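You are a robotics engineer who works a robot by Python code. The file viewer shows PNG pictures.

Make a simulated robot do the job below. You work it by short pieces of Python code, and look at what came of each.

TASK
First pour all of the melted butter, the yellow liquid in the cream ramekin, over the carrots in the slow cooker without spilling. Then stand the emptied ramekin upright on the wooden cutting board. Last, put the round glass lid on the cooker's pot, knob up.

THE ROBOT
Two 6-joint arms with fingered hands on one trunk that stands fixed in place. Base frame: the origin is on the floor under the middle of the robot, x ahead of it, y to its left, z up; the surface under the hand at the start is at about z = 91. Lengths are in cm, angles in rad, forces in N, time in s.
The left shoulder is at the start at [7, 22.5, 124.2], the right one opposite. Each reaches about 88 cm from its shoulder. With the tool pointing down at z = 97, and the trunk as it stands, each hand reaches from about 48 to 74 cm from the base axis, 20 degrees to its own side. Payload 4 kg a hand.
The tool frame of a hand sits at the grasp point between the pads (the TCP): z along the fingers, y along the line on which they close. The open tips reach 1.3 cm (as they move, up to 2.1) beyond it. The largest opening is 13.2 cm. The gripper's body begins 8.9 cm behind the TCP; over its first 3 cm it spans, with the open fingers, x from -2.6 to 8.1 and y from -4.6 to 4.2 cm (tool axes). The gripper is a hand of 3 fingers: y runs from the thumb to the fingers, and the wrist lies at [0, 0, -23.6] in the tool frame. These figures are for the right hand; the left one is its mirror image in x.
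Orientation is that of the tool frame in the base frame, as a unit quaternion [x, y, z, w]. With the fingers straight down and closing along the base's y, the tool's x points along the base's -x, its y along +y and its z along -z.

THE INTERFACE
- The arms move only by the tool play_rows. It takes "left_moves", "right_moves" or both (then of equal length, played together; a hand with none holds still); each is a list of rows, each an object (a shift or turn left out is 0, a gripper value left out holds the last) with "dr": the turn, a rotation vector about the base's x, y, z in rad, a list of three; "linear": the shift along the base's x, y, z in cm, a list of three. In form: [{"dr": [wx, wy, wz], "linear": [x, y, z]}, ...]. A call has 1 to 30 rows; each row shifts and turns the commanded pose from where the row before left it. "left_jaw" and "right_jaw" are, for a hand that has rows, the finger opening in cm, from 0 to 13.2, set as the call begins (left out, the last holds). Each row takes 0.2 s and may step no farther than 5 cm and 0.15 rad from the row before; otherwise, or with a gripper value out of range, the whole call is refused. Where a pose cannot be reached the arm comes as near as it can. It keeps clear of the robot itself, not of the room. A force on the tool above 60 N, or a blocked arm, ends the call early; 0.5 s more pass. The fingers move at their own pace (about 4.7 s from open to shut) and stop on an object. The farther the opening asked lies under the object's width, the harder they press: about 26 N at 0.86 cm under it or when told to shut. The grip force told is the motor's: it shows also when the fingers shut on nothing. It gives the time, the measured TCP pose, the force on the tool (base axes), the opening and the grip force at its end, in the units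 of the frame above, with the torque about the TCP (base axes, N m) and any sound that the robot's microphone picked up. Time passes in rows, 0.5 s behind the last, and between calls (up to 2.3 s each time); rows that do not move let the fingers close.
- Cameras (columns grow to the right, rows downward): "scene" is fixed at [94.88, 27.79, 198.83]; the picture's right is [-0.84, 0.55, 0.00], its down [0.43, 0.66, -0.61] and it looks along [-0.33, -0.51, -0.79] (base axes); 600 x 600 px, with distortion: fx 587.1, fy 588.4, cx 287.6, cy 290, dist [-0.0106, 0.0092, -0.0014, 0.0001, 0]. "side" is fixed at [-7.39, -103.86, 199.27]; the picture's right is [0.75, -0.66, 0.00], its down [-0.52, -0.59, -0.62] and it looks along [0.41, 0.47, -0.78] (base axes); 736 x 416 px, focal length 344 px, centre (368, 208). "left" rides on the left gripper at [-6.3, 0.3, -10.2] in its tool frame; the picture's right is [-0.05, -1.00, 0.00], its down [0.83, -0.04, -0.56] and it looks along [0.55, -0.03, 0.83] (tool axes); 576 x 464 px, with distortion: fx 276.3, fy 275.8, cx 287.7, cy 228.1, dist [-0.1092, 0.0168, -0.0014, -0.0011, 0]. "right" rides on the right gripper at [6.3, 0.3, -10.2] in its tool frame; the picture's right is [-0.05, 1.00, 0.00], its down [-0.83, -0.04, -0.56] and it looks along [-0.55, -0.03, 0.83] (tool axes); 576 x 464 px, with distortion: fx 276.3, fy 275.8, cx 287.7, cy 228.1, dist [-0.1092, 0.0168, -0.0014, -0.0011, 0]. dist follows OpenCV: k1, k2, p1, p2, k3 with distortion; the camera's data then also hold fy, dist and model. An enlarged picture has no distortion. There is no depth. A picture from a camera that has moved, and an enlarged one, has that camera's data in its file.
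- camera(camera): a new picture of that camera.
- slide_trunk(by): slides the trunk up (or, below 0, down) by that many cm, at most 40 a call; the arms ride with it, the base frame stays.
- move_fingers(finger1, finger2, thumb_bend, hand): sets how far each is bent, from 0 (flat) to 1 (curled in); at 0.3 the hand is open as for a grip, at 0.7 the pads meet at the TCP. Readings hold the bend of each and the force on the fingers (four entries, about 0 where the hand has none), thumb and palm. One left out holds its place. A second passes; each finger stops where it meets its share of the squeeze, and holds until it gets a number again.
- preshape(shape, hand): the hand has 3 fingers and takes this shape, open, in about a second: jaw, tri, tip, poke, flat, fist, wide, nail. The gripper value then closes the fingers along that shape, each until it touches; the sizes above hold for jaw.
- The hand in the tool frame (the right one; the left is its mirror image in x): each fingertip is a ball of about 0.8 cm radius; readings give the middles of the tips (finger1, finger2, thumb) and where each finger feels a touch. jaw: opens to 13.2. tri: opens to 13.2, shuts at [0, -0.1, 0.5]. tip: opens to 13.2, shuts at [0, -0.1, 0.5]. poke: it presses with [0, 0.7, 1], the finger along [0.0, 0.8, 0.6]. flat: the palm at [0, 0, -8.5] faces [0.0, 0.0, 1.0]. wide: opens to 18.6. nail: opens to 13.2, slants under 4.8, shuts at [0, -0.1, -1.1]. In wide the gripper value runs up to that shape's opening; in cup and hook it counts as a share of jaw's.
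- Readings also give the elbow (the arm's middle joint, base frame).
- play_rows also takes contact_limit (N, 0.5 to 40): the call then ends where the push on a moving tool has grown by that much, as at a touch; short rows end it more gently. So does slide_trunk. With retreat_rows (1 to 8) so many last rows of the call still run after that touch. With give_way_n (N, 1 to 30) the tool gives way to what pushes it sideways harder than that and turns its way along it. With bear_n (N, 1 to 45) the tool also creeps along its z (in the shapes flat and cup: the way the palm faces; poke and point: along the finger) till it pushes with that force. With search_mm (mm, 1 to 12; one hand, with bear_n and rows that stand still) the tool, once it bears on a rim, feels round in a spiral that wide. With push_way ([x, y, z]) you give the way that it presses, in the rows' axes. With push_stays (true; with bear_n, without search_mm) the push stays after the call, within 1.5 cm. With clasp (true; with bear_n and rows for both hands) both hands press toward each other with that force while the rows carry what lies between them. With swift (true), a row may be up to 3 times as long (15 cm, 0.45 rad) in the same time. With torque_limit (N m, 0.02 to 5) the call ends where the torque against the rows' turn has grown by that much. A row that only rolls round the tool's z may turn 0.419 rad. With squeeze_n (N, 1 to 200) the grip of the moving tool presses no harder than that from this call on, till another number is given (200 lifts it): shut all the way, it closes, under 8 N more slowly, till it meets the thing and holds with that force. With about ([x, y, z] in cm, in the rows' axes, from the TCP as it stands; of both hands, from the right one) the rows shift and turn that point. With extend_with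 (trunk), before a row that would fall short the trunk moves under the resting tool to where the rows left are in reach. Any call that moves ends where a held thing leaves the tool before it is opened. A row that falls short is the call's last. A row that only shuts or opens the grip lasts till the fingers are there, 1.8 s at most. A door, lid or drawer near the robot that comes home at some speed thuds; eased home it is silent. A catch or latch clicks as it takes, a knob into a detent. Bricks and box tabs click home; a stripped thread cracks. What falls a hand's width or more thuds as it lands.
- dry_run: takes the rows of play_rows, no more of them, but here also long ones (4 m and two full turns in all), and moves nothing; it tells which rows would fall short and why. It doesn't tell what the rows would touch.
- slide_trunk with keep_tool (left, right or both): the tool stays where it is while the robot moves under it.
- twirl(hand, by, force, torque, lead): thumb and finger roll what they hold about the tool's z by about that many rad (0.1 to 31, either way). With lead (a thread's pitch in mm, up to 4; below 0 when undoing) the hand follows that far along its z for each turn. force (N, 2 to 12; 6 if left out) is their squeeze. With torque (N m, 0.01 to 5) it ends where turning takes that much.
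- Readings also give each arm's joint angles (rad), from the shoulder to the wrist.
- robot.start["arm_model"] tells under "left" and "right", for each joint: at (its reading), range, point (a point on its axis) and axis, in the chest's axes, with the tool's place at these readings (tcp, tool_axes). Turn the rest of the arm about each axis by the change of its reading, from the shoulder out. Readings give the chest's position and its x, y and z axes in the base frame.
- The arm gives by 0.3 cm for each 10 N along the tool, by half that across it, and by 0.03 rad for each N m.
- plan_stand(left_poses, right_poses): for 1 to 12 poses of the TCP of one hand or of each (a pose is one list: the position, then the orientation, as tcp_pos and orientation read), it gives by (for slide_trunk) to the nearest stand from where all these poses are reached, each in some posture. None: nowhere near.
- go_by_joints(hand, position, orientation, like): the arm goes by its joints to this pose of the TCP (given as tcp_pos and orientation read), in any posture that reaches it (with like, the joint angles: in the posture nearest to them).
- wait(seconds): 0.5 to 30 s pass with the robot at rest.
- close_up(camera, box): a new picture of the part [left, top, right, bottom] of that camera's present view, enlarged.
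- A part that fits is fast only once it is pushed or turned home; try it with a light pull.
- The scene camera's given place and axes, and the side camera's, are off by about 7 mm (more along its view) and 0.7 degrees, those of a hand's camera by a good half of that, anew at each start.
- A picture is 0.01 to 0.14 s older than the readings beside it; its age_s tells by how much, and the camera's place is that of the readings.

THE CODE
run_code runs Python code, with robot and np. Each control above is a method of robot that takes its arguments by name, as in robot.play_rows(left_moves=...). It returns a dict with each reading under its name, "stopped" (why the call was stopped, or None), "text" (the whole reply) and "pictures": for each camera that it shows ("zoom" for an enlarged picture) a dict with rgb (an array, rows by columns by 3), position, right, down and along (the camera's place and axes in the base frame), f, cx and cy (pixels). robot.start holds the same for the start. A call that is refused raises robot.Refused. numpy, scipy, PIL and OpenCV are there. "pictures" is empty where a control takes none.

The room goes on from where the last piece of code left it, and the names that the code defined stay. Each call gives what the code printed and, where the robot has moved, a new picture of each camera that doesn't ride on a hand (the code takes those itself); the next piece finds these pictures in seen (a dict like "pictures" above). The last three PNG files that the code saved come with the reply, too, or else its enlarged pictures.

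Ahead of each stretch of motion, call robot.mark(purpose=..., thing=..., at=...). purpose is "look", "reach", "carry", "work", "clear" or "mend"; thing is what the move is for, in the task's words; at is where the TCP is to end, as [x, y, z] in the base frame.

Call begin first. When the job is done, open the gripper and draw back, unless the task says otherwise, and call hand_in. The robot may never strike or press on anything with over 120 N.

Request:
begin()

```text
The code runs in /workdir/runs/start0.
t: 0.0
left_tcp_pos: [54.8, 22.56, 132.81]
left_orientation: [0.0, 1.0, 0.0, -0.001]
left_contact_force: [-0.3, 1.1, 0.6]
left_wrist_torque: [0.0, -0.04, 0.01]
left_finger_gap: 13.19
left_grip_force: 0.1
left_shape: jaw
left_bend: [0.3, 0.3, 0.3]
left_finger forces: [0.0, 0.1, 0.2, 0.1, 0.1, 0.1]
left_fingertips: [[-1.21, 7.36, 0.43], [1.21, 7.42, 0.43], [-0.08, -7.52, 0.38]]
left_joint angles: [2.817, 0.0, 0.0, 1.229, 0.0, -1.571, 1.571]
left_elbow: [20.11, 22.7, 153.72]
right_tcp_pos: [44.17, -44.94, 141.72]
right_orientation: [-0.004, 1.0, -0.002, -0.016]
right_contact_force: [0.0, 0.3, -0.1]
right_wrist_torque: [0.0, 0.0, -0.02]
right_finger_gap: 13.17
right_grip_force: 0.1
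right_shape: jaw
right_bend: [0.3, 0.3, 0.3]
right_finger forces: [0.0, 0.0, 0.1, 0.0, 0.0, 0.1]
right_fingertips: [[1.16, 7.38, 0.41], [-1.19, 7.43, 0.54], [0.03, -7.5, 0.41]]
right_joint angles: [3.0, 0.449, 0.0, 1.018, -0.483, -1.939, -1.826]
right_elbow: [13.76, -36.34, 152.83]
trunk travel left (down, up): [-77.5, 6.5]
chest position: [2.41, -0.09, 124.17]
chest axes: [[0.9998, 0.0003, -0.019], [-0.0003, 1.0, 0.0], [0.019, 0.0, 0.9998]]
at 0 s; pictures: scene, side
```

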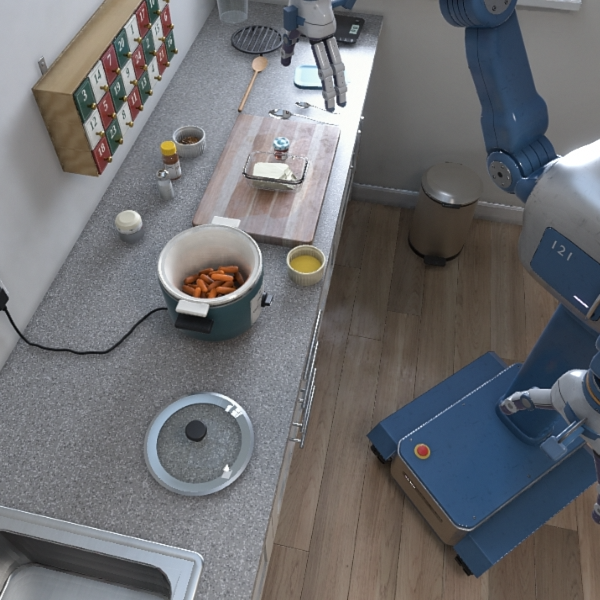

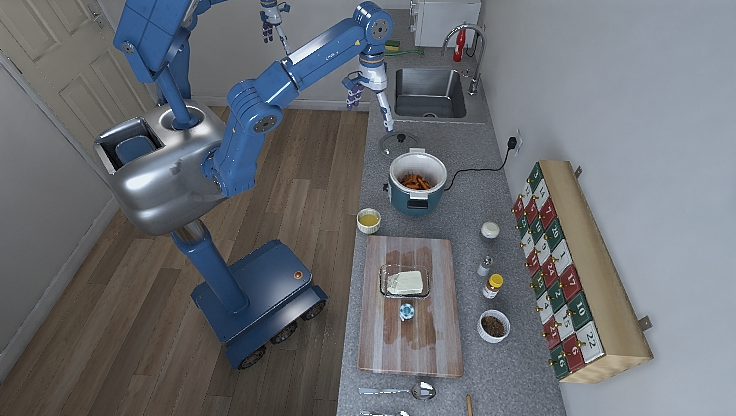

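```python
import numpy as np, cv2
from PIL import Image
print(robot.start.keys())
print(robot.start["arm_model"])
for k,v in robot.start["pictures"].items():
    print(k,{a:b for a,b in v.items() if a!='rgb'})
def save(p,name): Image.fromarray(p['rgb']).save(name)
z1=robot.close_up(camera="scene",box=[140,190,340,350])['pictures']['zoom']; save(z1,'z1.png')
z2=robot.close_up(camera="side",box=[340,125,480,255])['pictures']['zoom']; save(z2,'z2.png')
z3=robot.close_up(camera="scene",box=[130,375,270,515])['pictures']['zoom']; save(z3,'z3.png')
for z in (z1,z2,z3): print(z['rgb'].shape,{a:b for a,b in z.items() if a!='rgb'})
```

```text
dict_keys(['stopped', 'text', 't', 'left_tcp_pos', 'left_orientation', 'left_contact_force', 'left_wrist_torque', 'left_finger_gap', 'left_grip_force', 'left_shape', 'left_bend', 'left_finger forces', 'left_fingertips', 'left_joint angles', 'left_elbow', 'right_tcp_pos', 'right_orientation', 'right_contact_force', 'right_wrist_torque', 'right_finger_gap', 'right_grip_force', 'right_shape', 'right_bend', 'right_finger forces', 'right_fingertips', 'right_joint angles', 'right_elbow', 'trunk travel left (down, up)', 'chest position', 'chest axes', 'pictures', 'arm_model'])
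{'left': {'at': [2.81679, 0.0, 0.0, 1.22819, 0.0, -1.57115, 1.5708], 'range': [[-1.15192, 2.96706], [-0.40143, 2.56563], [0.0, 0.0], [0.03491, 2.51327], [-2.86234, 2.86234], [-2.00713, 2.00713], [-3.00197, 3.00197]], 'point': [[4.63, 15.5, 0.13], [4.63, 22.5, 0.13], [7.55, 22.51, 9.36], [17.2, 22.51, 29.99], [27.25, 22.51, 33.36], [48.82, 22.51, 34.16], [49.02, 22.51, 28.66]], 'axis': [[0.0, -1.0, 0.0], [-0.9536, 0.0, 0.3011], [0.0, 0.0, 0.0], [0.0, 1.0, -0.0001], [-0.9993, 0.0, -0.0368], [0.0, -1.0, 0.0], [-0.0365, 0.0, 0.9993]], 'slides': [False, False, False, False, False, False, False], 'tcp': [49.68, 22.51, 10.54], 'tool_axes': [[-0.9993, 0.0, -0.0365], [0.0, 1.0, 0.0], [0.0365, 0.0, -0.9993]]}, 'right': {'at': [3.00092, 0.44907, 0.0, 1.01788, -0.48328, -1.93871, -1.82492], 'range': [[-1.15192, 2.96706], [-0.40143, 2.56563], [0.0, 0.0], [0.03491, 2.51327], [-2.86234, 2.86234], [-2.00713, 2.00713], [-3.00197, 3.00197]], 'point': [[4.63, -15.5, 0.13], [4.63, -22.5, 0.13], [5.69, -26.7, 8.79], [11.14, -36.5, 28.61], [19.02, -39.92, 34.81], [38.49, -44.84, 42.72], [38.52, -44.86, 37.22]], 'axis': [[0.0, -1.0, 0.0], [0.9926, 0.0, -0.1214], [0.0, 0.0, 0.0], [0.0527, 0.9009, 0.4309], [0.9021, -0.228, 0.3663], [-0.2456, -0.9694, 0.0016], [0.0066, -0.0033, -1.0]], 'slides': [False, False, False, False, False, False, False], 'tcp': [38.64, -44.92, 19.08], 'tool_axes': [[-1.0, -0.006, -0.0066], [-0.006, 1.0, -0.0034], [0.0066, -0.0033, -1.0]]}}
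scene {'position': array([ 94.88,  27.79, 198.83]), 'right': array([-0.8378,  0.546 ,  0.    ]), 'down': array([ 0.433 ,  0.6644, -0.6091]), 'along': array([-0.3326, -0.5103, -0.7931]), 'f': 587.1, 'cx': 287.6, 'cy': 290.0, 'fy': 588.4, 'dist': array([-0.0106,  0.0092, -0.0014,  0.0001,  0.    ]), 'model': 'radial', 'age_s': 0.016}
right {'position': array([ 38.02, -44.59, 152.06]), 'right': array([ 0.0466,  0.9989, -0.0045]), 'down': array([ 0.8477, -0.0371,  0.5292]), 'along': array([ 0.5285, -0.0285, -0.8485]), 'f': 276.3, 'cx': 287.7, 'cy': 228.1, 'fy': 275.8, 'dist': array([-0.1092,  0.0168, -0.0014, -0.0011,  0.    ]), 'model': 'radial', 'age_s': 0.031}
left {'position': array([ 61.02,  22.76, 142.96]), 'right': array([ 5.200e-02, -9.986e-01,  2.000e-04]), 'down': array([-0.8289, -0.0431,  0.5578]), 'along': array([-0.557 , -0.0291, -0.83  ]), 'f': 276.3, 'cx': 287.7, 'cy': 228.1, 'fy': 275.8, 'dist': array([-0.1092,  0.0168, -0.0014, -0.0011,  0.    ]), 'model': 'radial', 'age_s': 0.021}
side {'position': array([  -7.39, -103.86,  199.27]), 'right': array([ 0.7501, -0.6613,  0.    ]), 'down': array([-0.5176, -0.5871, -0.6224]), 'along': array([ 0.4116,  0.4669, -0.7827]), 'f': 344.3, 'cx': 368.0, 'cy': 208.0, 'age_s': 0.04}
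(600, 600, 3) {'position': array([ 94.88,  27.79, 198.83]), 'right': array([-0.8378,  0.546 ,  0.    ]), 'down': array([ 0.433 ,  0.6644, -0.6091]), 'along': array([-0.3326, -0.5103, -0.7931]), 'f': 1759.5, 'cx': 442.9, 'cy': 359.6, 'age_s': 0.016}
(416, 736, 3) {'position': array([  -7.39, -103.86,  199.27]), 'right': array([ 0.7501, -0.6613,  0.    ]), 'down': array([-0.5176, -0.5871, -0.6224]), 'along': array([ 0.4116,  0.4669, -0.7827]), 'f': 1101.7, 'cx': 233.6, 'cy': 265.6, 'age_s': 0.04}
(600, 600, 3) {'position': array([ 94.88,  27.79, 198.83]), 'right': array([-0.8378,  0.546 ,  0.    ]), 'down': array([ 0.433 ,  0.6644, -0.6091]), 'along': array([-0.3326, -0.5103, -0.7931]), 'f': 2507.2, 'cx': 675.1, 'cy': -362.7, 'age_s': 0.016}
at 0 s; pictures: z1.png, z2.png, z3.png
```

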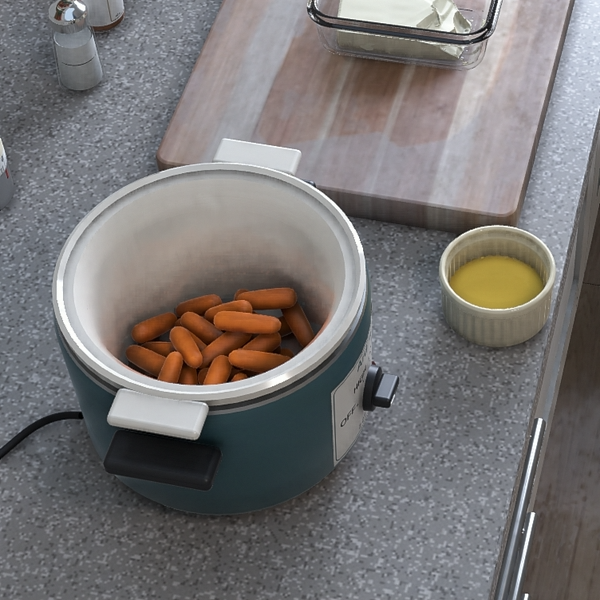

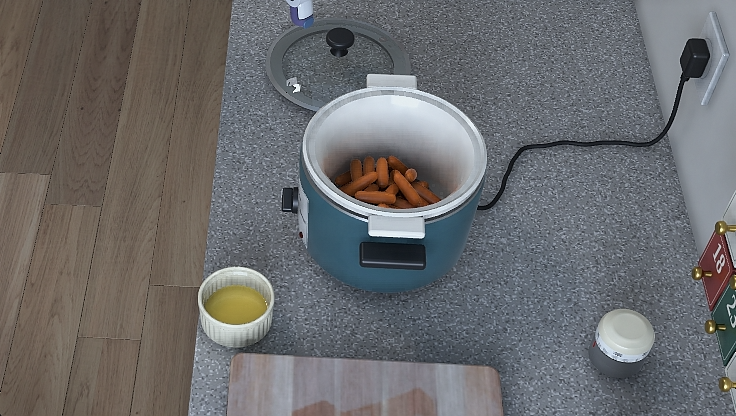

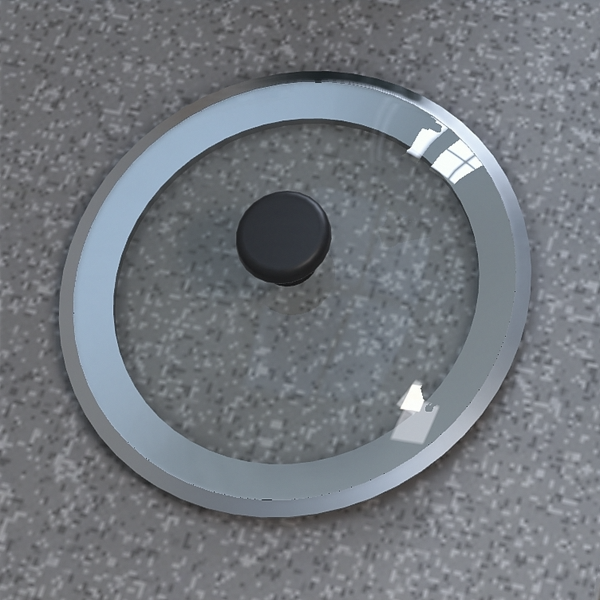

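```python
def ray(p,u,v):
    if 'dist' in p and p.get('dist') is not None:
        K=np.array([[p['f'],0,p['cx']],[0,p.get('fy',p['f']),p['cy']],[0,0,1]])
        x,y=cv2.undistortPoints(np.array([[[u,v]]],float),K,np.array(p['dist'])).ravel()
    else:
        x=(u-p['cx'])/p['f']; y=(v-p['cy'])/p.get('fy',p['f'])
    d=x*np.array(p['right'])+y*np.array(p['down'])+np.array(p['along'])
    return np.array(p['position'],float),d/np.linalg.norm(d)
def onz(p,u,v,z):
    o,d=ray(p,u,v); return o+d*(z-o[2])/d[2]
def tri(*obs):
    A=np.zeros((3,3));b=np.zeros(3);rs=[]
    for p,u,v in obs:
        o,d=ray(p,u,v);M=np.eye(3)-np.outer(d,d);A+=M;b+=M@o;rs.append((o,M))
    x=np.linalg.solve(A,b)
    return x.round(2),[round(float(np.linalg.norm(M@(x-o))),2) for o,M in rs]
def proj(p,X):
    X=np.atleast_2d(X).astype(float)-np.array(p['position'])
    c=np.stack([X@np.array(p['right']),X@np.array(p['down']),X@np.array(p['along'])],1)
    K=np.array([[p['f'],0,p['cx']],[0,p.get('fy',p['f']),p['cy']],[0,0,1]])
    dist=np.array(p['dist']) if p.get('dist') is not None else np.zeros(5)
    return cv2.projectPoints(c,np.zeros(3),np.zeros(3),K,dist)[0].reshape(-1,2)
R0=robot.camera(camera="right")['pictures']['right']; save(R0,'r0.png')
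L0=robot.camera(camera="left")['pictures']['left']; save(L0,'l0.png')
print('knob',tri((z3,283,235),(z2,340,37)))
print('ram rim',tri((z1,497,269),(z2,236,297)))
print('pot rim',tri((z1,209,284),(z2,394,153)))
zb=robot.close_up(camera="scene",box=[170,90,370,290])['pictures']['zoom']; save(zb,'zb.png')
```

```text
knob (array([ 84.87, -20.71,  96.28]), [0.99, 0.99])
ram rim (array([ 43.74, -44.8 ,  94.98]), [0.99, 0.99])
pot rim (array([ 66.4 , -47.32, 105.61]), [0.98, 0.98])
at 0 s; pictures: r0.png, l0.png, zb.png
```

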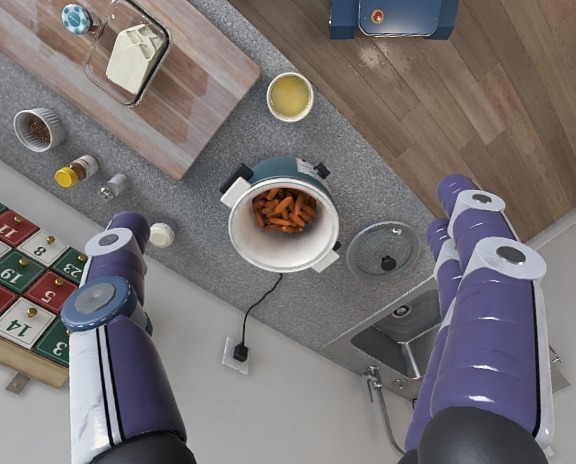

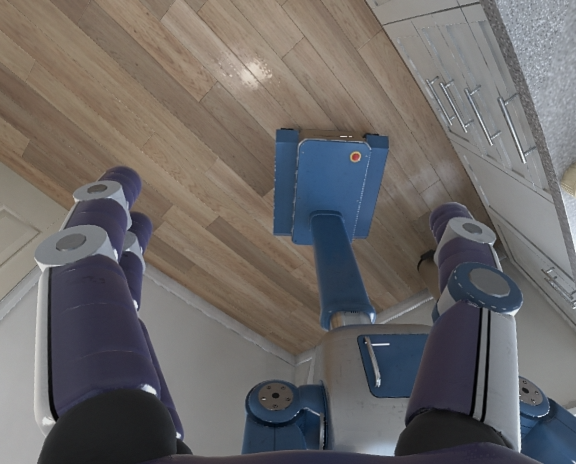

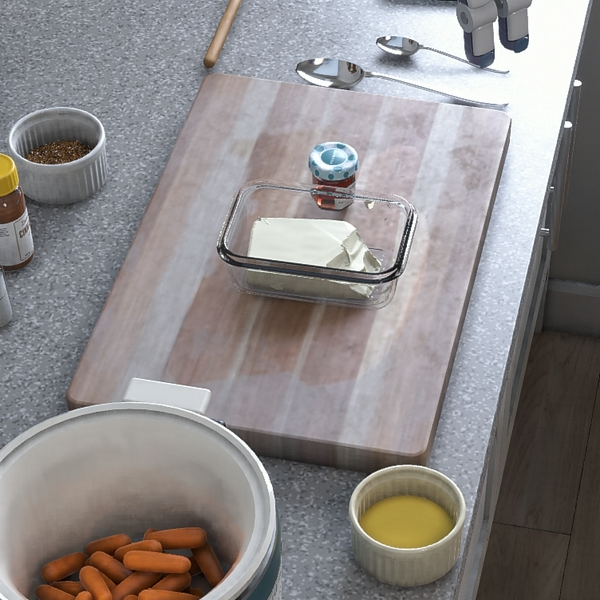

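```python
rr=robot.close_up(camera="right",box=[242,58,338,136])['pictures']['zoom']; save(rr,'rr.png')
sr=robot.close_up(camera="scene",box=[256,214,356,314])['pictures']['zoom']; save(sr,'sr.png')
dr=robot.close_up(camera="side",box=[308,186,430,255])['pictures']['zoom']; save(dr,'dr.png')
```

```text
at 0 s; pictures: rr.png, sr.png, dr.png
```

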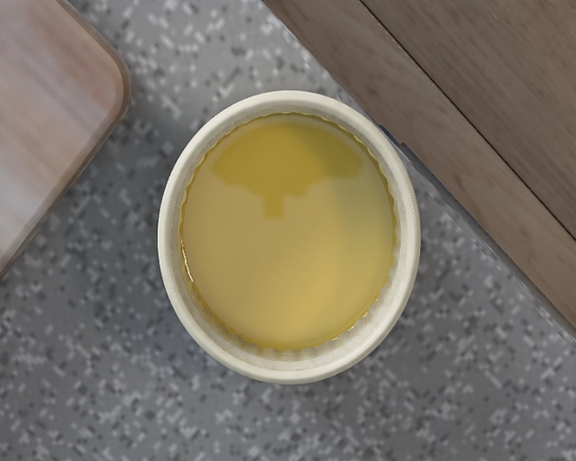

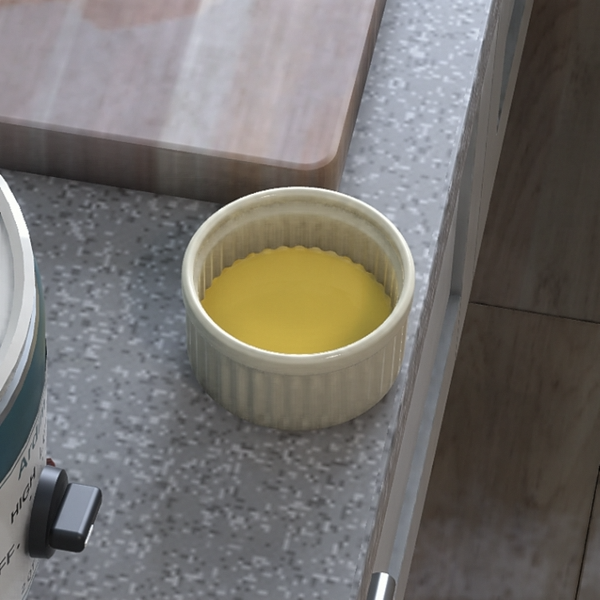

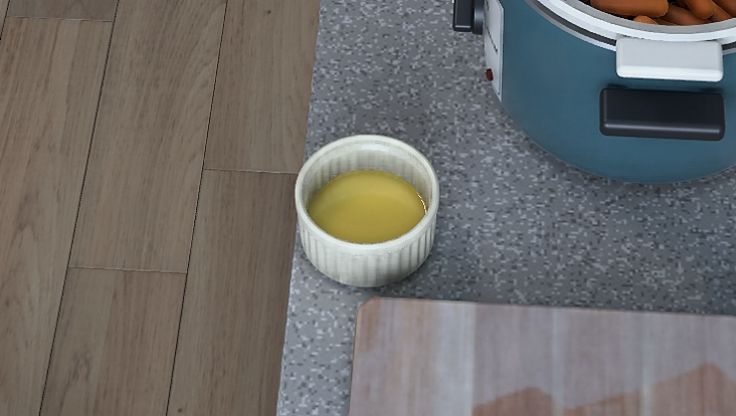

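```python
rp=robot.close_up(camera="right",box=[200,148,360,280])['pictures']['zoom']; save(rp,'rp.png')
rl=robot.close_up(camera="right",box=[335,212,431,290])['pictures']['zoom']; save(rl,'rl.png')
dl=robot.close_up(camera="side",box=[338,112,460,181])['pictures']['zoom']; save(dl,'dl.png')
```

```text
at 0 s; pictures: rp.png, rl.png, dl.png
```

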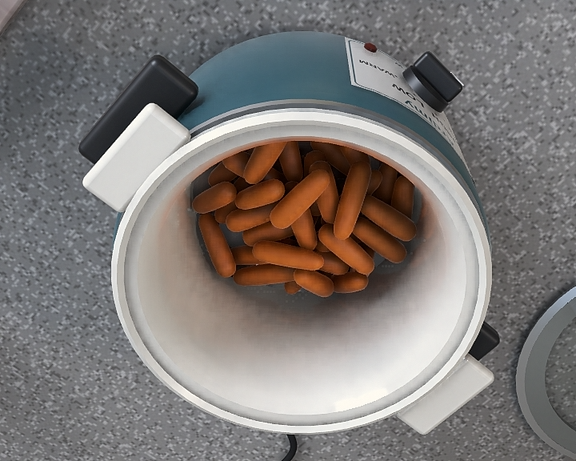

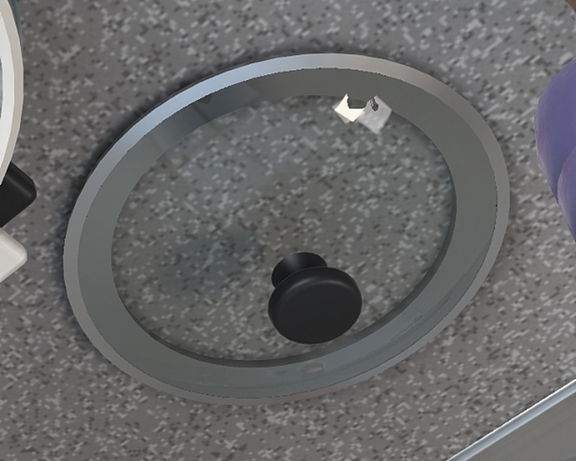

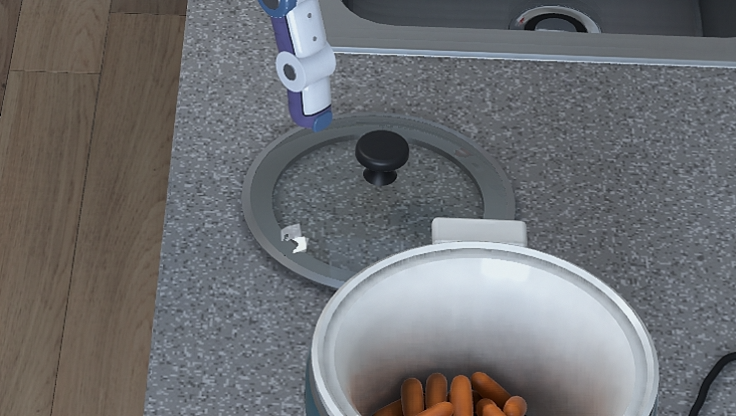

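```python
from scipy.optimize import least_squares
from scipy.spatial.transform import Rotation as Rot
cam_of={'z1':0,'z3':0,'sr':0,'zb':0,'z2':1,'dr':1,'dl':1,'rr':2,'rp':2,'rl':2}
P={k:globals()[k] for k in cam_of}
def corr(p,c):
    q=dict(p);Rm=Rot.from_rotvec(c[3:6]).as_matrix()
    q['position']=np.array(p['position'])+c[:3]
    for a in('right','down','along'): q[a]=Rm@np.array(p[a])
    return q
circ={
'ram':[('rr',158,240),('rr',289,90),('rr',421,236),('rr',289,384),('sr',182,273),('sr',298,186),('sr',415,275),('sr',298,368),('dr',295,192),('dr',367,135),('dr',439,192),('dr',367,254)],
'pot':[('rp',111,268),('rp',300,111),('rp',493,270),('rp',300,433),('z1',53,288),('z1',220,162),('z1',367,275),('z1',215,404),('z2',302,152),('z2',393,87),('z2',487,152),('z2',395,218)],
'lid':[('z3',59,310),('z3',318,71),('z3',532,270),('z3',275,517),('rl',64,265),('rl',335,53),('rl',510,195),('rl',240,403),('dl',243,200),('dl',378,113),('dl',516,205)],
'knob':[('z3',236,240),('z3',286,191),('z3',331,235),('z3',283,283),('rl',268,308),('rl',318,267),('rl',362,302),('rl',312,344),('dl',356,150),('dl',382,130),('dl',409,151),('dl',382,171)]}
pts={'led':[('rp',370,47),('dr',489,74)],
'dial':[('rp',438,76),('sr',78,510)],
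'h1a':[('rp',152,102),('dr',617,72),('z1',301,151)],
'h1b':[('rp',83,181),('dr',722,75),('z1',223,139)],
'h2a':[('rp',494,377),('dl',433,219),('z1',197,433)],
'h2b':[('rp',424,435),('dl',526,221),('z1',108,418)],
}
names=list(circ);pn=list(pts)
x0=np.concatenate([np.zeros(18),[43.7,-44.8,95.5,4.4],[66.4,-47.3,106,11],[85,-21,91.5,11],[85,-21,96,2.1]]+[tri(*[(P[k],u,v) for k,u,v in pts[n]])[0] for n in pn])
def res(x):
    C=x[:18].reshape(3,6);r=[]
    Q={k:corr(P[k],C[cam_of[k]]) for k in P}
    for i,s in enumerate([1,1,.55]):
        r+=list(C[i,:3]/(.7*s))+list(C[i,3:]/(.010*s))
    for i,n in enumerate(names):
        c=x[18+4*i:22+4*i]
        for k,u,v in circ[n]:
            w=onz(Q[k],u,v,c[2]); r.append((np.linalg.norm(w[:2]-c[:2])-c[3])/.07)
    for i,n in enumerate(pn):
        X=x[34+3*i:37+3*i]
        for k,u,v in pts[n]:
            o,d=ray(Q[k],u,v); r+=list(np.cross(d,X-o)/.15)
    r+=list((x[26:28]-x[30:32])/.05)
    r.append((x[28]-91.6)/.7)
    return np.array(r)
s=least_squares(res,x0)
x=s.x;C=x[:18].reshape(3,6)
np.set_printoptions(precision=3,suppress=True,linewidth=150)
print(s.cost,C);print(dict(zip(names,x[18:34].reshape(4,4))));print(dict(zip(pn,x[34:].reshape(-1,3))))
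cov=np.linalg.inv(s.jac.T@s.jac);print(np.sqrt(np.diag(cov))[18:34])
Q={k:corr(P[k],C[cam_of[k]]) for k in P}
def drawc(im,p,c,r,col=(255,0,0),n=90):
    a=np.linspace(0,2*np.pi,n);X=np.stack([c[0]+r*np.cos(a),c[1]+r*np.sin(a),0*a+c[2]],1)
    for u,v in proj(p,X): cv2.circle(im,(int(round(u)),int(round(v))),1,col,-1)
ram=x[18:22];pot=x[22:26];lid=x[26:30];knob=x[30:34]
for k in('sr','dr'):
    im=P[k]['rgb'].copy();drawc(im,Q[k],ram,ram[3]);drawc(im,Q[k],ram-[0,0,4.8,0],ram[3]-.3,(0,255,0));drawc(im,Q[k],ram-[0,0,2.8,0],ram[3]-.6,(0,0,255));Image.fromarray(im).save('o_'+k+'.png')
```

```text
32.77896251006238 [[ 0.425 -0.537  0.511  0.004 -0.003  0.006]
 [ 0.244  0.499 -0.127  0.003  0.002  0.006]
 [-0.203  0.012 -0.087  0.002 -0.001  0.001]]
{'ram': array([ 44.113, -44.497,  95.107,   4.56 ]), 'pot': array([ 66.723, -46.757, 106.578,  10.78 ]), 'lid': array([ 85.13 , -20.223,  91.502,  10.564]), 'knob': array([ 85.11 , -20.212,  96.417,   2.164])}
{'led': array([ 56.765, -42.205,  94.768]), 'dial': array([ 57.962, -38.241,  97.113]), 'h1a': array([ 55.369, -53.842, 106.369]), 'h1b': array([ 59.641, -58.067, 106.427]), 'h2a': array([ 73.597, -35.576, 106.6  ]), 'h2b': array([ 77.952, -39.748, 106.659])}
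[0.378 0.376 0.441 0.03  0.385 0.373 0.39  0.057 0.457 0.427 0.459 0.057 0.452 0.422 0.434 0.023]
at 0 s; pictures: o_sr.png, o_dr.png
```

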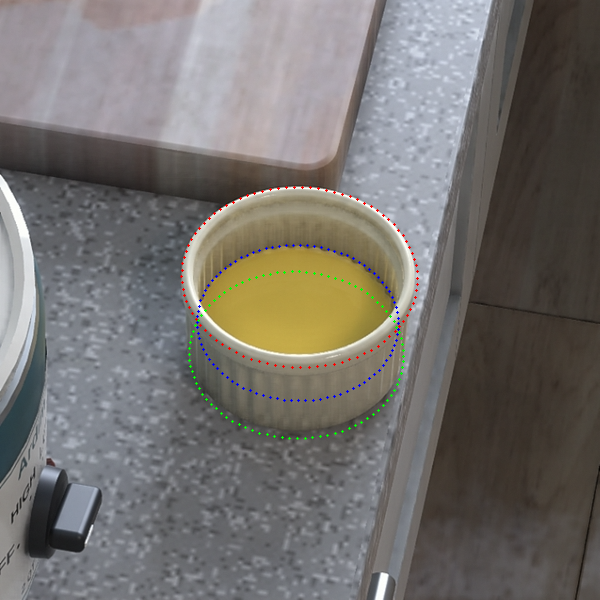

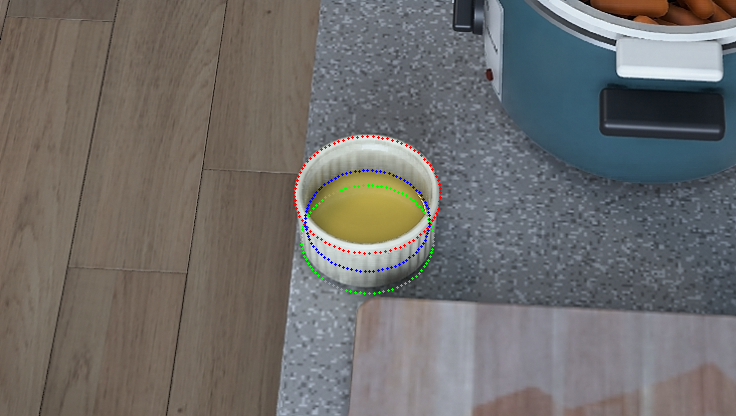

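```python
rb=robot.close_up(camera="right",box=[50,0,298,200])['pictures']['zoom']; save(rb,'rb.png')
db=robot.close_up(camera="side",box=[270,222,552,382])['pictures']['zoom']; save(db,'db.png')
hh=robot.close_up(camera="side",box=[290,50,450,140])['pictures']['zoom']; save(hh,'hh.png')
Q['rb']=corr(rb,C[2]);Q['db']=corr(db,C[1])
print('stem base',tri((Q['rl'],299,273),(Q['dl'],380,175)))
print('board corner top',tri((Q['sr'],330,163),(Q['dr'],364,303),(Q['rr'],122,95)))
print('board corner bottom?',onz(Q['sr'],200,200,90.8),onz(Q['sr'],30,174,90.8))
for z in(92.8,93.3,93.8): print(z,onz(Q['sr'],200,152,z),onz(Q['sr'],30,125,z),onz(Q['dr'],500,303,z),onz(Q['dr'],700,313,z))
```

```text
stem base (array([ 84.93, -20.31,  94.2 ]), [0.01, 0.01])
board corner top (array([ 39.24, -49.83,  93.65]), [0.21, 0.06, 0.24])
board corner bottom? [ 43.167 -53.004  90.8  ] [ 48.286 -57.995  90.8  ]
92.8 [ 42.719 -53.705  92.8  ] [ 47.762 -58.72   92.8  ] [ 45.85 -54.92  92.8 ] [ 54.56  -63.514  92.8  ]
93.3 [ 42.966 -53.325  93.3  ] [ 47.985 -58.317  93.3  ] [ 45.6   -55.148  93.3  ] [ 54.27  -63.701  93.3  ]
93.8 [ 43.213 -52.945  93.8  ] [ 48.208 -57.913  93.8  ] [ 45.351 -55.375  93.8  ] [ 53.98  -63.888  93.8  ]
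at 0 s; pictures: rb.png, db.png, hh.png
```

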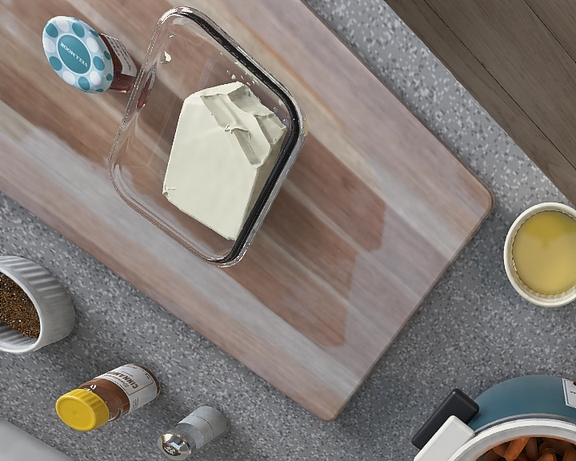

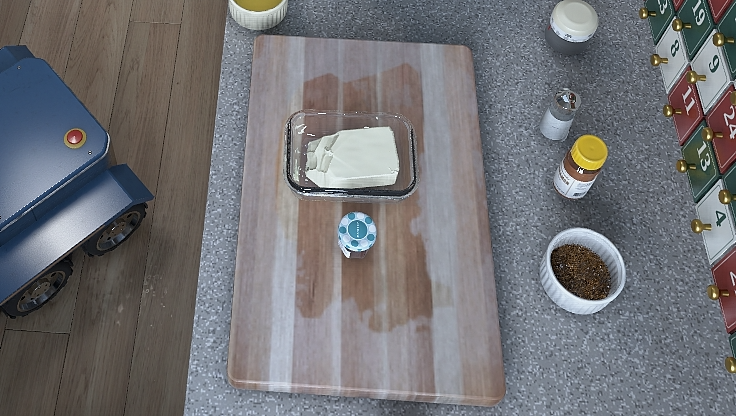

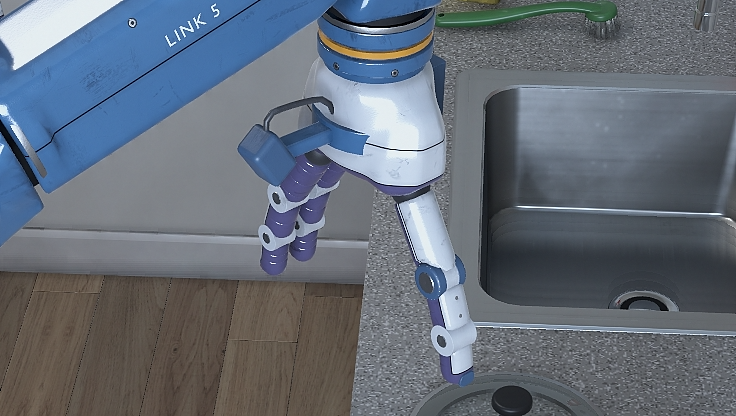

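```python
for n,(u,v) in dict(c1=(256,36),c2=(470,46),c3=(505,400),c4=(228,382)).items(): print(n,onz(Q['db'],u,v,93.7))
print('rb corners',onz(Q['rb'],494,200,93.7),onz(Q['rb'],330,422,93.7))
print('dish rim near corners',tri((Q['rb'],303,128),(Q['db'],290,113),(Q['zb'],400,279)),tri((Q['rb'],230,266),(Q['db'],410,115),(Q['zb'],219,256)))
print('counter edge',onz(Q['rb'],380,0,90.8),onz(Q['rb'],570,200,90.8))
st=robot.start
Rt=Rot.from_quat(st['right_orientation']).as_matrix();pt=np.array(st['right_tcp_pos'])
for n,u,v,xx in[('th dist',108,243,1.1),('th mid',95,297,1.3),('f1 dist',481,199,2.3),('f1 mid',509,255,2.4),('th tip',130,232,0),('f1tip',457,194,1.2)]:
    o,d=ray(R0,u,v);o=Rt.T@(o-pt);d=Rt.T@d;print(n,o+d*(xx-o[0])/d[0])
am=st['arm_model']['right'];q0=np.array(am['at']);AP=np.array(am['point']);AX=np.array(am['axis']);RG=np.array(am['range'])
CH=np.array(st['chest position']);CA=np.array(st['chest axes']).T
idx=[0,1,3,4,5,6]
def fk(q,dz=0,allp=False):
    R=np.eye(3);t=np.zeros(3);ps=[]
    for i in idx:
        ps.append(R@AP[i]+t)
        Ri=Rot.from_rotvec(AX[i]/np.linalg.norm(AX[i])*(q[i]-q0[i])).as_matrix()
        t=t+R@(AP[i]-Ri@AP[i]);R=R@Ri
    p=CA@(R@np.array(am['tcp'])+t)+CH+[0,0,dz];Rr=CA@R@np.array(am['tool_axes']).T
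    if allp: return p,Rr,np.array([CA@a+CH+[0,0,dz] for a in ps])
    return p,Rr
print(fk(np.array(st['right_joint angles']),allp=True),pt,Rt)
```

```text
c1 [ 39.169 -49.635  93.7  ]
c2 [ 60.649 -70.659  93.7  ]
c3 [  28.362 -103.152   93.7  ]
c4 [  6.899 -82.02   93.7  ]
rb corners [ 39.166 -49.618  93.7  ] [ 60.383 -70.731  93.7  ]
dish rim near corners (array([ 32.75, -63.78,  98.5 ]), [0.71, 0.14, 0.58]) (array([ 43.51, -73.95,  98.52]), [0.41, 0.3, 0.12])
counter edge [ 24.338 -58.05   90.8  ] [ 39.576 -42.396  90.8  ]
th dist [ 1.1   -6.411 -2.534]
th mid [ 1.3   -5.14  -5.332]
f1 dist [ 2.3    6.309 -2.742]
f1 mid [ 2.4    5.264 -5.594]
th tip [ 0.    -7.141 -0.181]
f1tip [ 1.2    7.098 -0.293]
(array([ 41.43 , -44.988, 142.479]), array([[-1.   , -0.008, -0.014],
       [-0.008,  1.   , -0.003],
       [ 0.014, -0.003, -1.   ]]), array([[  7.046, -15.589, 124.212],
       [  7.048, -22.589, 124.212],
       [ 14.129, -36.585, 152.557],
       [ 22.132, -40.001, 158.598],
       [ 41.758, -44.914, 166.117],
       [ 41.677, -44.932, 160.617]])) [ 44.17 -44.94 141.72] [[-0.999 -0.008 -0.032]
 [-0.008  1.    -0.004]
 [ 0.032 -0.004 -0.999]]
at 0 s; pictures: none, as the robot has not moved
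```

```python
CA1=np.array(st['chest axes']).T; CH1=np.array(st['chest position'])
CA=Rot.from_matrix(CA1@CA1).as_matrix(); CH=CA1@CH1
qs=np.array(st['right_joint angles'])
print(fk(qs)[0],pt)
def ik(p,Rm,qi,dz=0):
    def f(v):
        q=np.zeros(7);q[idx]=v;a,b=fk(q,dz)
        return np.r_[a-p,30*Rot.from_matrix(b@Rm.T).as_rotvec()]
    s=least_squares(f,np.clip(qi[idx],RG[idx,0]+1e-3,RG[idx,1]-1e-3),bounds=(RG[idx,0],RG[idx,1]))
    q=np.zeros(7);q[idx]=s.x;return q,np.linalg.norm(s.fun)
def ori(head,a):
    h=np.radians(head);a=np.radians(a)
    f=np.array([np.cos(h),np.sin(h),0]);z=f*np.sin(a)+np.array([0,0,-np.cos(a)]);y=np.array([-np.sin(h),np.cos(h),0])
    return np.stack([np.cross(y,z),y,z],1)
def hv(deg): return np.array([np.cos(np.radians(deg)),np.sin(np.radians(deg)),0])
UP=np.array([0,0,1.])
for hd,a in[(-45,50),(-30,50),(-15,50),(0,50),(-20,45)]:
    print('pick',hd,a,*ik(np.array([44.1,-44.5,93.4]),ori(hd,a),qs))
for dd,hd,a in[(-112,-85,50),(-100,-75,50),(-95,-65,50),(-120,-100,50),(-130,-115,50)]:
    q=qs.copy();print('pour',dd,hd,a)
    d=hv(dd);k=np.cross(UP,d)
    for th in(0,30,60,90,105,120):
        Rr=Rot.from_rotvec(k*np.radians(th)).as_matrix()
        lip=np.array([66,-46.5,np.interp(th,[0,45,90,120],[115,110,107,107])])
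        p=lip-Rr@(4.4*d+2*UP)
        q,e=ik(p,Rr@ori(hd,a),q);print('  ',th,p,q,round(e,2),'wrist',fk(q,0,True)[2][4],'elbow',fk(q,0,True)[2][2])
for dz in(0,-8):
  for a in(30,34,38,42): print('lid',dz,a,*ik(np.array([85.1,-20.2,96.2]),ori(2,a),np.array([1.8,0,0,.9,0,-.5,-1.57]),dz))
```

```text
[ 44.143 -44.975 141.664] [ 44.17 -44.94 141.72]
pick -45 50 [ 2.352  1.058  0.     2.417 -2.817 -1.348  0.913] 1.1343685076961404e-10
pick -30 50 [ 2.55   1.463  0.     2.405 -2.862 -1.266  0.301] 3.4602586076998922
pick -15 50 [ 2.613  1.622  0.     2.345 -2.862 -1.105 -0.062] 6.639724982357375
pick 0 50 [ 2.589  1.654  0.     2.241 -2.862 -0.832 -0.296] 9.31720553479747
pick -20 45 [ 2.576  1.579  0.     2.366 -2.862 -1.154  0.05 ] 4.912571644324183
pour -112 -85 50
   0 [ 67.648 -42.42  113.   ] [ 2.238  0.039  0.     1.159 -0.997 -1.177  0.35 ] 0.0 wrist [ 66.073 -24.376 128.192] elbow [ 36.928 -23.808 141.111]
   30 [ 67.802 -42.04  112.135] [ 2.41   0.239  0.     1.277 -0.678 -0.896  0.204] 0.0 wrist [ 62.572 -33.044 133.362] elbow [ 32.991 -30.212 144.921]
   60 [ 67.473 -42.854 111.811] [ 2.515  0.539  0.     1.331 -0.286 -0.74  -0.136] 0.0 wrist [ 57.948 -44.494 133.385] elbow [ 28.487 -39.14  144.343]
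   90 [ 66.749 -44.646 111.4  ] [ 2.492  0.834  0.     1.265  0.241 -0.818 -0.606] 0.0 wrist [ 53.439 -55.657 127.538] elbow [ 25.216 -46.474 139.192]
   105 [ 66.297 -45.765 111.768] [ 2.408  0.925  0.     1.181  0.53  -0.975 -0.793] 0.0 wrist [ 51.616 -60.17  123.422] elbow [ 24.899 -48.33  136.177]
   120 [ 65.825 -46.934 111.811] [ 2.241  0.956  0.     1.069  0.849 -1.2   -0.923] 0.0 wrist [ 50.254 -63.54  118.187] elbow [ 26.049 -48.93  132.928]
pour -100 -75 50
   0 [ 66.764 -42.167 113.   ] [ 2.361  0.052  0.     1.397 -1.119 -0.996  0.377] 0.0 wrist [ 62.079 -24.67  128.192] elbow [ 34.6   -24.255 144.359]
   30 [ 66.835 -41.763 112.135] [ 2.478  0.28   0.     1.383 -0.697 -0.812  0.045] 0.0 wrist [ 60.451 -33.914 133.501] elbow [ 31.309 -31.488 146.209]
   60 [ 66.683 -42.628 111.811] [ 2.492  0.559  0.     1.269 -0.188 -0.848 -0.404] 0.0 wrist [ 58.291 -46.176 133.625] elbow [ 28.732 -39.674 143.658]
   90 [ 66.347 -44.53  111.4  ] [ 2.319  0.762  0.     1.013  0.359 -1.14  -0.761] 0.0 wrist [ 56.177 -58.168 127.815] elbow [ 28.836 -44.833 137.371]
   105 [ 66.138 -45.719 111.768] [ 2.131  0.802  0.     0.811  0.662 -1.384 -0.83 ] 0.0 wrist [ 55.319 -63.031 123.689] elbow [ 30.195 -45.762 133.028]
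   120 [ 65.919 -46.961 111.811] [ 1.823  0.802  0.     0.512  1.055 -1.664 -0.78 ] 0.0 wrist [ 54.677 -66.677 118.427] elbow [ 31.951 -45.748 126.315]
pour -95 -65 50
   0 [ 66.383 -42.117 113.   ] [ 2.452  0.089  0.     1.567 -1.277 -0.846  0.397] 0.0 wrist [ 58.732 -25.699 128.192] elbow [ 32.615 -25.445 146.481]
   30 [ 66.419 -41.708 112.135] [ 2.548  0.338  0.     1.502 -0.776 -0.683 -0.045] 0.0 wrist [ 57.924 -34.952 133.137] elbow [ 29.372 -33.264 147.229]
   60 [ 66.343 -42.583 111.811] [ 2.531  0.609  0.     1.326 -0.174 -0.791 -0.579] 0.0 wrist [ 56.864 -47.091 132.993] elbow [ 27.432 -41.036 143.66 ]
   90 [ 66.174 -44.508 111.4  ] [ 2.306  0.776  0.     1.005  0.402 -1.163 -0.91 ] 0.0 wrist [ 55.835 -58.859 127.085] elbow [ 28.762 -45.17  136.902]
   105 [ 66.069 -45.71  111.768] [ 2.084  0.799  0.     0.763  0.716 -1.439 -0.939] 0.0 wrist [ 55.421 -63.589 122.985] elbow [ 30.662 -45.681 132.093]
   120 [ 65.959 -46.966 111.811] [ 1.687  0.782  0.     0.336  1.178 -1.75  -0.794] 0.0 wrist [ 55.114 -67.101 117.796] elbow [ 32.499 -45.301 123.273]
pour -120 -100 50
   0 [ 68.2   -42.689 113.   ] [ 2.008  0.04   0.     0.708 -0.881 -1.492  0.313] 0.0 wrist [ 71.349 -24.852 128.192] elbow [ 40.089 -23.846 134.394]
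   30 [ 68.405 -42.334 112.135] [ 2.267  0.204  0.     1.007 -0.568 -1.141  0.301] 0.0 wrist [ 66.616 -33.05  133.802] elbow [ 35.923 -29.116 141.492]
   60 [ 67.966 -43.095 111.811] [ 2.441  0.481  0.     1.206 -0.259 -0.867  0.076] 0.0 wrist [ 60.282 -44.024 134.148] elbow [ 30.527 -37.508 143.574]
   90 [ 67.    -44.768 111.4  ] [ 2.493  0.805  0.     1.261  0.185 -0.804 -0.364] 0.0 wrist [ 54.043 -54.833 128.42 ] elbow [ 25.634 -45.823 139.752]
   105 [ 66.397 -45.813 111.768] [ 2.455  0.928  0.     1.226  0.457 -0.899 -0.593] 0.0 wrist [ 51.496 -59.246 124.274] elbow [ 24.257 -48.402 136.81 ]
   120 [ 65.766 -46.905 111.811] [ 2.33   0.991  0.     1.155  0.772 -1.082 -0.79 ] 0.0 wrist [ 49.572 -62.578 118.95 ] elbow [ 24.504 -49.565 133.746]
pour -130 -115 50
   0 [ 68.828 -43.129 113.   ] [ 1.748  0.059  0.     0.187 -0.843 -1.79   0.273] 2.43 wrist [ 73.453 -26.277 128.224] elbow [ 41.688 -24.45  126.157]
   30 [ 69.092 -42.815 112.135] [ 1.769  0.184  0.     0.035 -0.421 -1.706  0.259] 1.01 wrist [ 71.614 -34.278 134.18 ] elbow [ 41.157 -28.473 126.743]
   60 [ 68.527 -43.488 111.811] [ 1.806  0.378  0.     0.035  0.036 -1.589  0.169] 4.96 wrist [ 67.85  -46.179 135.746] elbow [ 39.351 -34.463 127.549]
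   90 [ 67.286 -44.968 111.4  ] [ 1.726  0.611  0.     0.035  0.609 -1.53  -0.052] 7.58 wrist [ 61.608 -59.292 130.099] elbow [ 36.018 -41.062 124.672]
   105 [ 66.51  -45.892 111.768] [ 1.634  0.711  0.     0.035  0.947 -1.544 -0.178] 7.91 wrist [ 57.991 -64.386 125.112] elbow [ 33.974 -43.626 122.142]
   120 [ 65.699 -46.858 111.811] [ 1.495  0.78   0.     0.035  1.321 -1.577 -0.296] 7.62 wrist [ 54.711 -67.607 118.622] elbow [ 31.981 -45.247 118.884]
lid 0 30 [ 1.568 -0.03   0.     0.187  0.002 -0.837 -1.576] 0.04356335895518566
lid 0 34 [ 1.746 -0.031  0.     0.579  0.011 -0.554 -1.581] 1.4504753495825422e-12
lid 0 38 [ 1.806 -0.032  0.     0.737  0.019 -0.386 -1.587] 4.4830840243800173e-14
lid 0 42 [ 1.841 -0.032  0.     0.85   0.033 -0.24  -1.6  ] 2.3424247391863933e-14
lid -8 30 [ 1.799 -0.031  0.     0.402  0.01  -0.854 -1.578] 6.951958842934375e-11
lid -8 34 [ 1.912 -0.032  0.     0.658  0.018 -0.642 -1.583] 5.827605070294172e-14
lid -8 38 [ 1.972 -0.033  0.     0.811  0.026 -0.479 -1.59 ] 1.2839319274110188e-11
lid -8 42 [ 2.011 -0.033  0.     0.925  0.039 -0.333 -1.601] 3.4230815998769006e-14
at 0 s; pictures: none, as the robot has not moved
```

```python
from scipy.spatial.transform import Slerp
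from scipy.interpolate import CubicSpline, PchipInterpolator
last=dict(robot.start)
def pose(r=None):
    r=r or last
    return np.array(r['right_tcp_pos'],float),Rot.from_quat(r['right_orientation']).as_matrix()
def torows(path,start=None):
    p,Rm=start or pose();rows=[]
    for a,b in path:
        rows.append({'linear':[float(v) for v in a-p],'dr':[float(v) for v in Rot.from_matrix(b@Rm.T).as_rotvec()]});p,Rm=a,b
    return rows
def ease(n,ramp=.3):
    t=(np.arange(n)+.5)/n;v=np.minimum(1,np.minimum(t,1-t)/ramp);v=np.sin(v*np.pi/2);return np.cumsum(v)/v.sum()
def bez(ps,s):
    ps=[np.array(a,float) for a in ps]
    while len(ps)>1: ps=[a*(1-s)+b*s for a,b in zip(ps,ps[1:])]
    return ps[0]
def slerp(A,B,s): return Rot.from_rotvec(Rot.from_matrix(B@A.T).as_rotvec()*s).as_matrix()@A
def check(path,dz=0,q=None,every=1):
    q=np.array(last['right_joint angles']) if q is None else q
    rows=torows(path)
    print('max step',max(np.linalg.norm(r['linear']) for r in rows),max(np.linalg.norm(r['dr']) for r in rows))
    for i,(a,b) in enumerate(path):
        q2,e=ik(a,b,q,dz)
        if i%every==0 or i==len(path)-1: print(i,a.round(1),q2[idx].round(2),round(e,2),'dq',abs(q2-q).max().round(2))
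        q=q2
    return q
def show(r):
    global last
    last=r
    print('stopped:',r['stopped'])
    print('\n'.join(l for l in r['text'].split('\n') if not l.startswith('left_')))
HD=-82;Rg=ori(HD,50)
G=np.array([44.1,-44.5,93.8])-0.6*hv(HD)
PRE=G-9*Rg[:,2]
p0,Rm0=pose()
def sm(t): t=np.clip(t,0,1);return t*t*(3-2*t)
path=[(bez([p0,p0+[0,8,-18],PRE-7*Rg[:,2],PRE],s),slerp(Rm0,Rg,1-(1-s)**1.25)) for s in ease(22,.25)]
check(path)
print(robot.dry_run(right_moves=torows(path))['text'])
```

```text
max step 3.1915829009409635 0.10865599081095727
0 [ 44.2 -44.8 141.3] [ 2.97  0.44  0.98 -0.47 -1.95 -1.82] 0.89 dq 0.03
1 [ 44.2 -44.2 140. ] [ 2.97  0.43  1.02 -0.48 -1.91 -1.77] 1.85 dq 0.06
2 [ 44.1 -43.4 138.1] [ 2.97  0.43  1.1  -0.48 -1.84 -1.67] 3.24 dq 0.09
3 [ 44.1 -42.3 135.5] [ 2.97  0.41  1.2  -0.49 -1.74 -1.55] 4.81 dq 0.13
4 [ 44.  -41.2 132.6] [ 2.97  0.39  1.32 -0.51 -1.62 -1.39] 6.24 dq 0.15
5 [ 43.9 -40.1 129.6] [ 2.97  0.36  1.47 -0.54 -1.48 -1.22] 7.25 dq 0.18
6 [ 43.8 -39.1 126.7] [ 2.97  0.32  1.62 -0.59 -1.34 -1.02] 7.71 dq 0.19
7 [ 43.7 -38.2 123.8] [ 2.97  0.27  1.78 -0.65 -1.18 -0.81] 7.58 dq 0.21
8 [ 43.6 -37.3 121. ] [ 2.97  0.22  1.94 -0.74 -1.03 -0.58] 6.87 dq 0.23
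9 [ 43.5 -36.6 118.2] [ 2.97  0.17  2.09 -0.84 -0.9  -0.33] 5.62 dq 0.25
10 [ 43.3 -36.  115.6] [ 2.97  0.11  2.21 -0.94 -0.79 -0.09] 3.95 dq 0.25
11 [ 43.2 -35.5 113.1] [ 2.97  0.05  2.31 -1.04 -0.7   0.14] 2.01 dq 0.23
12 [ 43.1 -35.2 110.7] [ 2.96 -0.03  2.38 -1.1  -0.63  0.33] 0.0 dq 0.19
13 [ 43.  -35.  108.5] [ 2.87 -0.14  2.39 -1.14 -0.57  0.54] 0.0 dq 0.21
14 [ 42.9 -34.9 106.5] [ 2.79 -0.22  2.39 -1.19 -0.53  0.73] 0.0 dq 0.2
15 [ 42.9 -35.  104.7] [ 2.7  -0.28  2.37 -1.23 -0.53  0.91] 0.0 dq 0.18
16 [ 42.9 -35.3 103. ] [ 2.62 -0.31  2.35 -1.27 -0.55  1.06] 0.0 dq 0.15
17 [ 42.9 -35.7 101.7] [ 2.55 -0.31  2.32 -1.3  -0.6   1.18] 0.0 dq 0.12
18 [ 42.9 -36.1 100.7] [ 2.49 -0.29  2.29 -1.33 -0.64  1.27] 0.0 dq 0.09
19 [ 43.  -36.6 100. ] [ 2.45 -0.27  2.28 -1.36 -0.68  1.32] 0.0 dq 0.05
20 [ 43.  -37.   99.7] [ 2.43 -0.25  2.27 -1.38 -0.7   1.35] 0.0 dq 0.03
21 [ 43.1 -37.1  99.6] [ 2.43 -0.24  2.26 -1.39 -0.71  1.36] 0.0 dq 0.01
right hand would fall short: row 3, 4, 5, 6, 7, 8, 9, 10, 11, 12, 13, 14, 15, 16, 17, 18, 19, 20 (row 3: joint 1 at its end (1 is at the shoulder); short by 2.2 cm and 0.07 rad; another posture of the arm reaches the last pose; with extend_with the robot looks for a place from which the rows are in reach)
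right fingertips at the last pose, as now bent (base frame): [[50.0, -35.6, 98.4], [50.3, -37.2, 100.2], [35.4, -38.4, 99.3]]
at 0 s; pictures: scene, side
```

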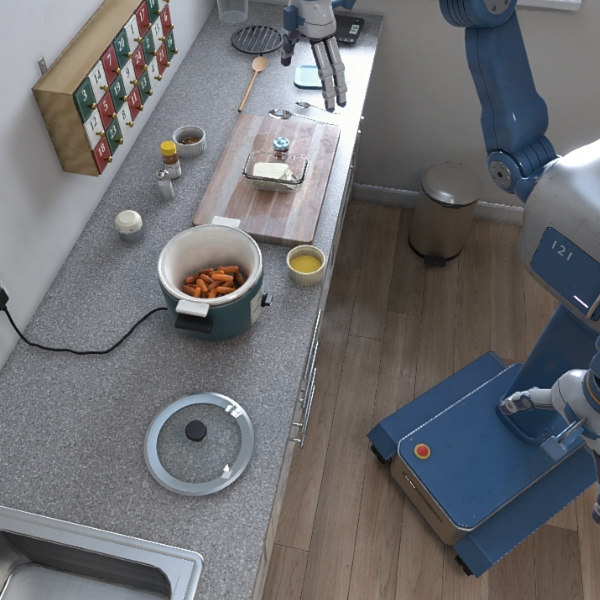

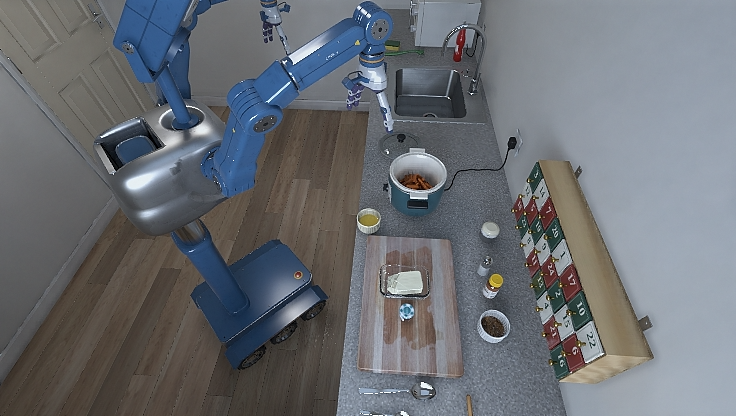

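```python
HD=-80;Rg=ori(HD,50)
G=np.array([44.1,-44.5,93.8])-0.6*hv(HD)
PRE=G-7*Rg[:,2]
qg=np.array([2.43,-.24,0,2.26,-1.39,-.71,1.36])
qG,e=ik(G,Rg,qg);qP,e2=ik(PRE,Rg,qg);print(qG,qP,e,e2)
def ortho(M): return Rot.from_matrix(M).as_matrix()
def jpath(qs_,n,ramp=.25,dz=0):
    out=[]
    for s in ease(n,ramp):
        a,b=fk(bez(qs_,s),dz);out.append((a,ortho(b)))
    return out
qa=np.array(last['right_joint angles'])
qm=(qa+qP)/2;qm[0]-=.03
path=jpath([qa,qm,qP],22)
check(path,every=2)
print(robot.dry_run(right_moves=torows(path))['text'])
```

```text
[ 2.228  0.213  0.     2.176 -1.873 -0.985  1.496] [ 2.383 -0.126  0.     2.275 -1.578 -0.779  1.461] 1.798361400883277e-12 4.7477664933762986e-14
max step 3.106157325576074 0.17056079437666566
0 [ 44.4 -45.  141.3] [ 2.97  0.44  0.99 -0.49 -1.95 -1.81] 0.48 dq 0.03
2 [ 45.8 -45.1 138.8] [ 2.95  0.41  1.1  -0.56 -1.86 -1.6 ] 0.0 dq 0.13
4 [ 47.9 -45.4 134.6] [ 2.89  0.35  1.23 -0.67 -1.75 -1.28] 0.0 dq 0.17
6 [ 49.6 -45.7 130.1] [ 2.82  0.29  1.37 -0.79 -1.62 -0.91] 0.0 dq 0.18
8 [ 51.  -45.8 125.7] [ 2.75  0.23  1.51 -0.91 -1.49 -0.55] 0.0 dq 0.18
10 [ 51.9 -45.4 121.1] [ 2.68  0.16  1.65 -1.03 -1.36 -0.18] 0.0 dq 0.18
12 [ 52.1 -44.5 116.3] [ 2.61  0.1   1.79 -1.15 -1.23  0.18] 0.0 dq 0.18
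14 [ 51.4 -43.2 111.2] [ 2.54  0.03  1.93 -1.27 -1.1   0.55] 0.0 dq 0.18
16 [ 49.4 -41.5 105.9] [ 2.48 -0.03  2.06 -1.39 -0.97  0.91] 0.0 dq 0.18
18 [ 46.1 -39.8 101.2] [ 2.42 -0.09  2.19 -1.5  -0.86  1.24] 0.0 dq 0.15
20 [ 43.5 -38.8  98.6] [ 2.39 -0.12  2.26 -1.57 -0.79  1.44] 0.0 dq 0.08
21 [ 43.1 -38.6  98.3] [ 2.38 -0.13  2.27 -1.58 -0.78  1.46] 0.0 dq 0.03
every row is in reach
right fingertips at the last pose, as now bent (base frame): [[50.0, -36.9, 97.0], [50.3, -38.4, 98.9], [35.5, -40.2, 98.0]]
at 0 s; pictures: scene, side
```

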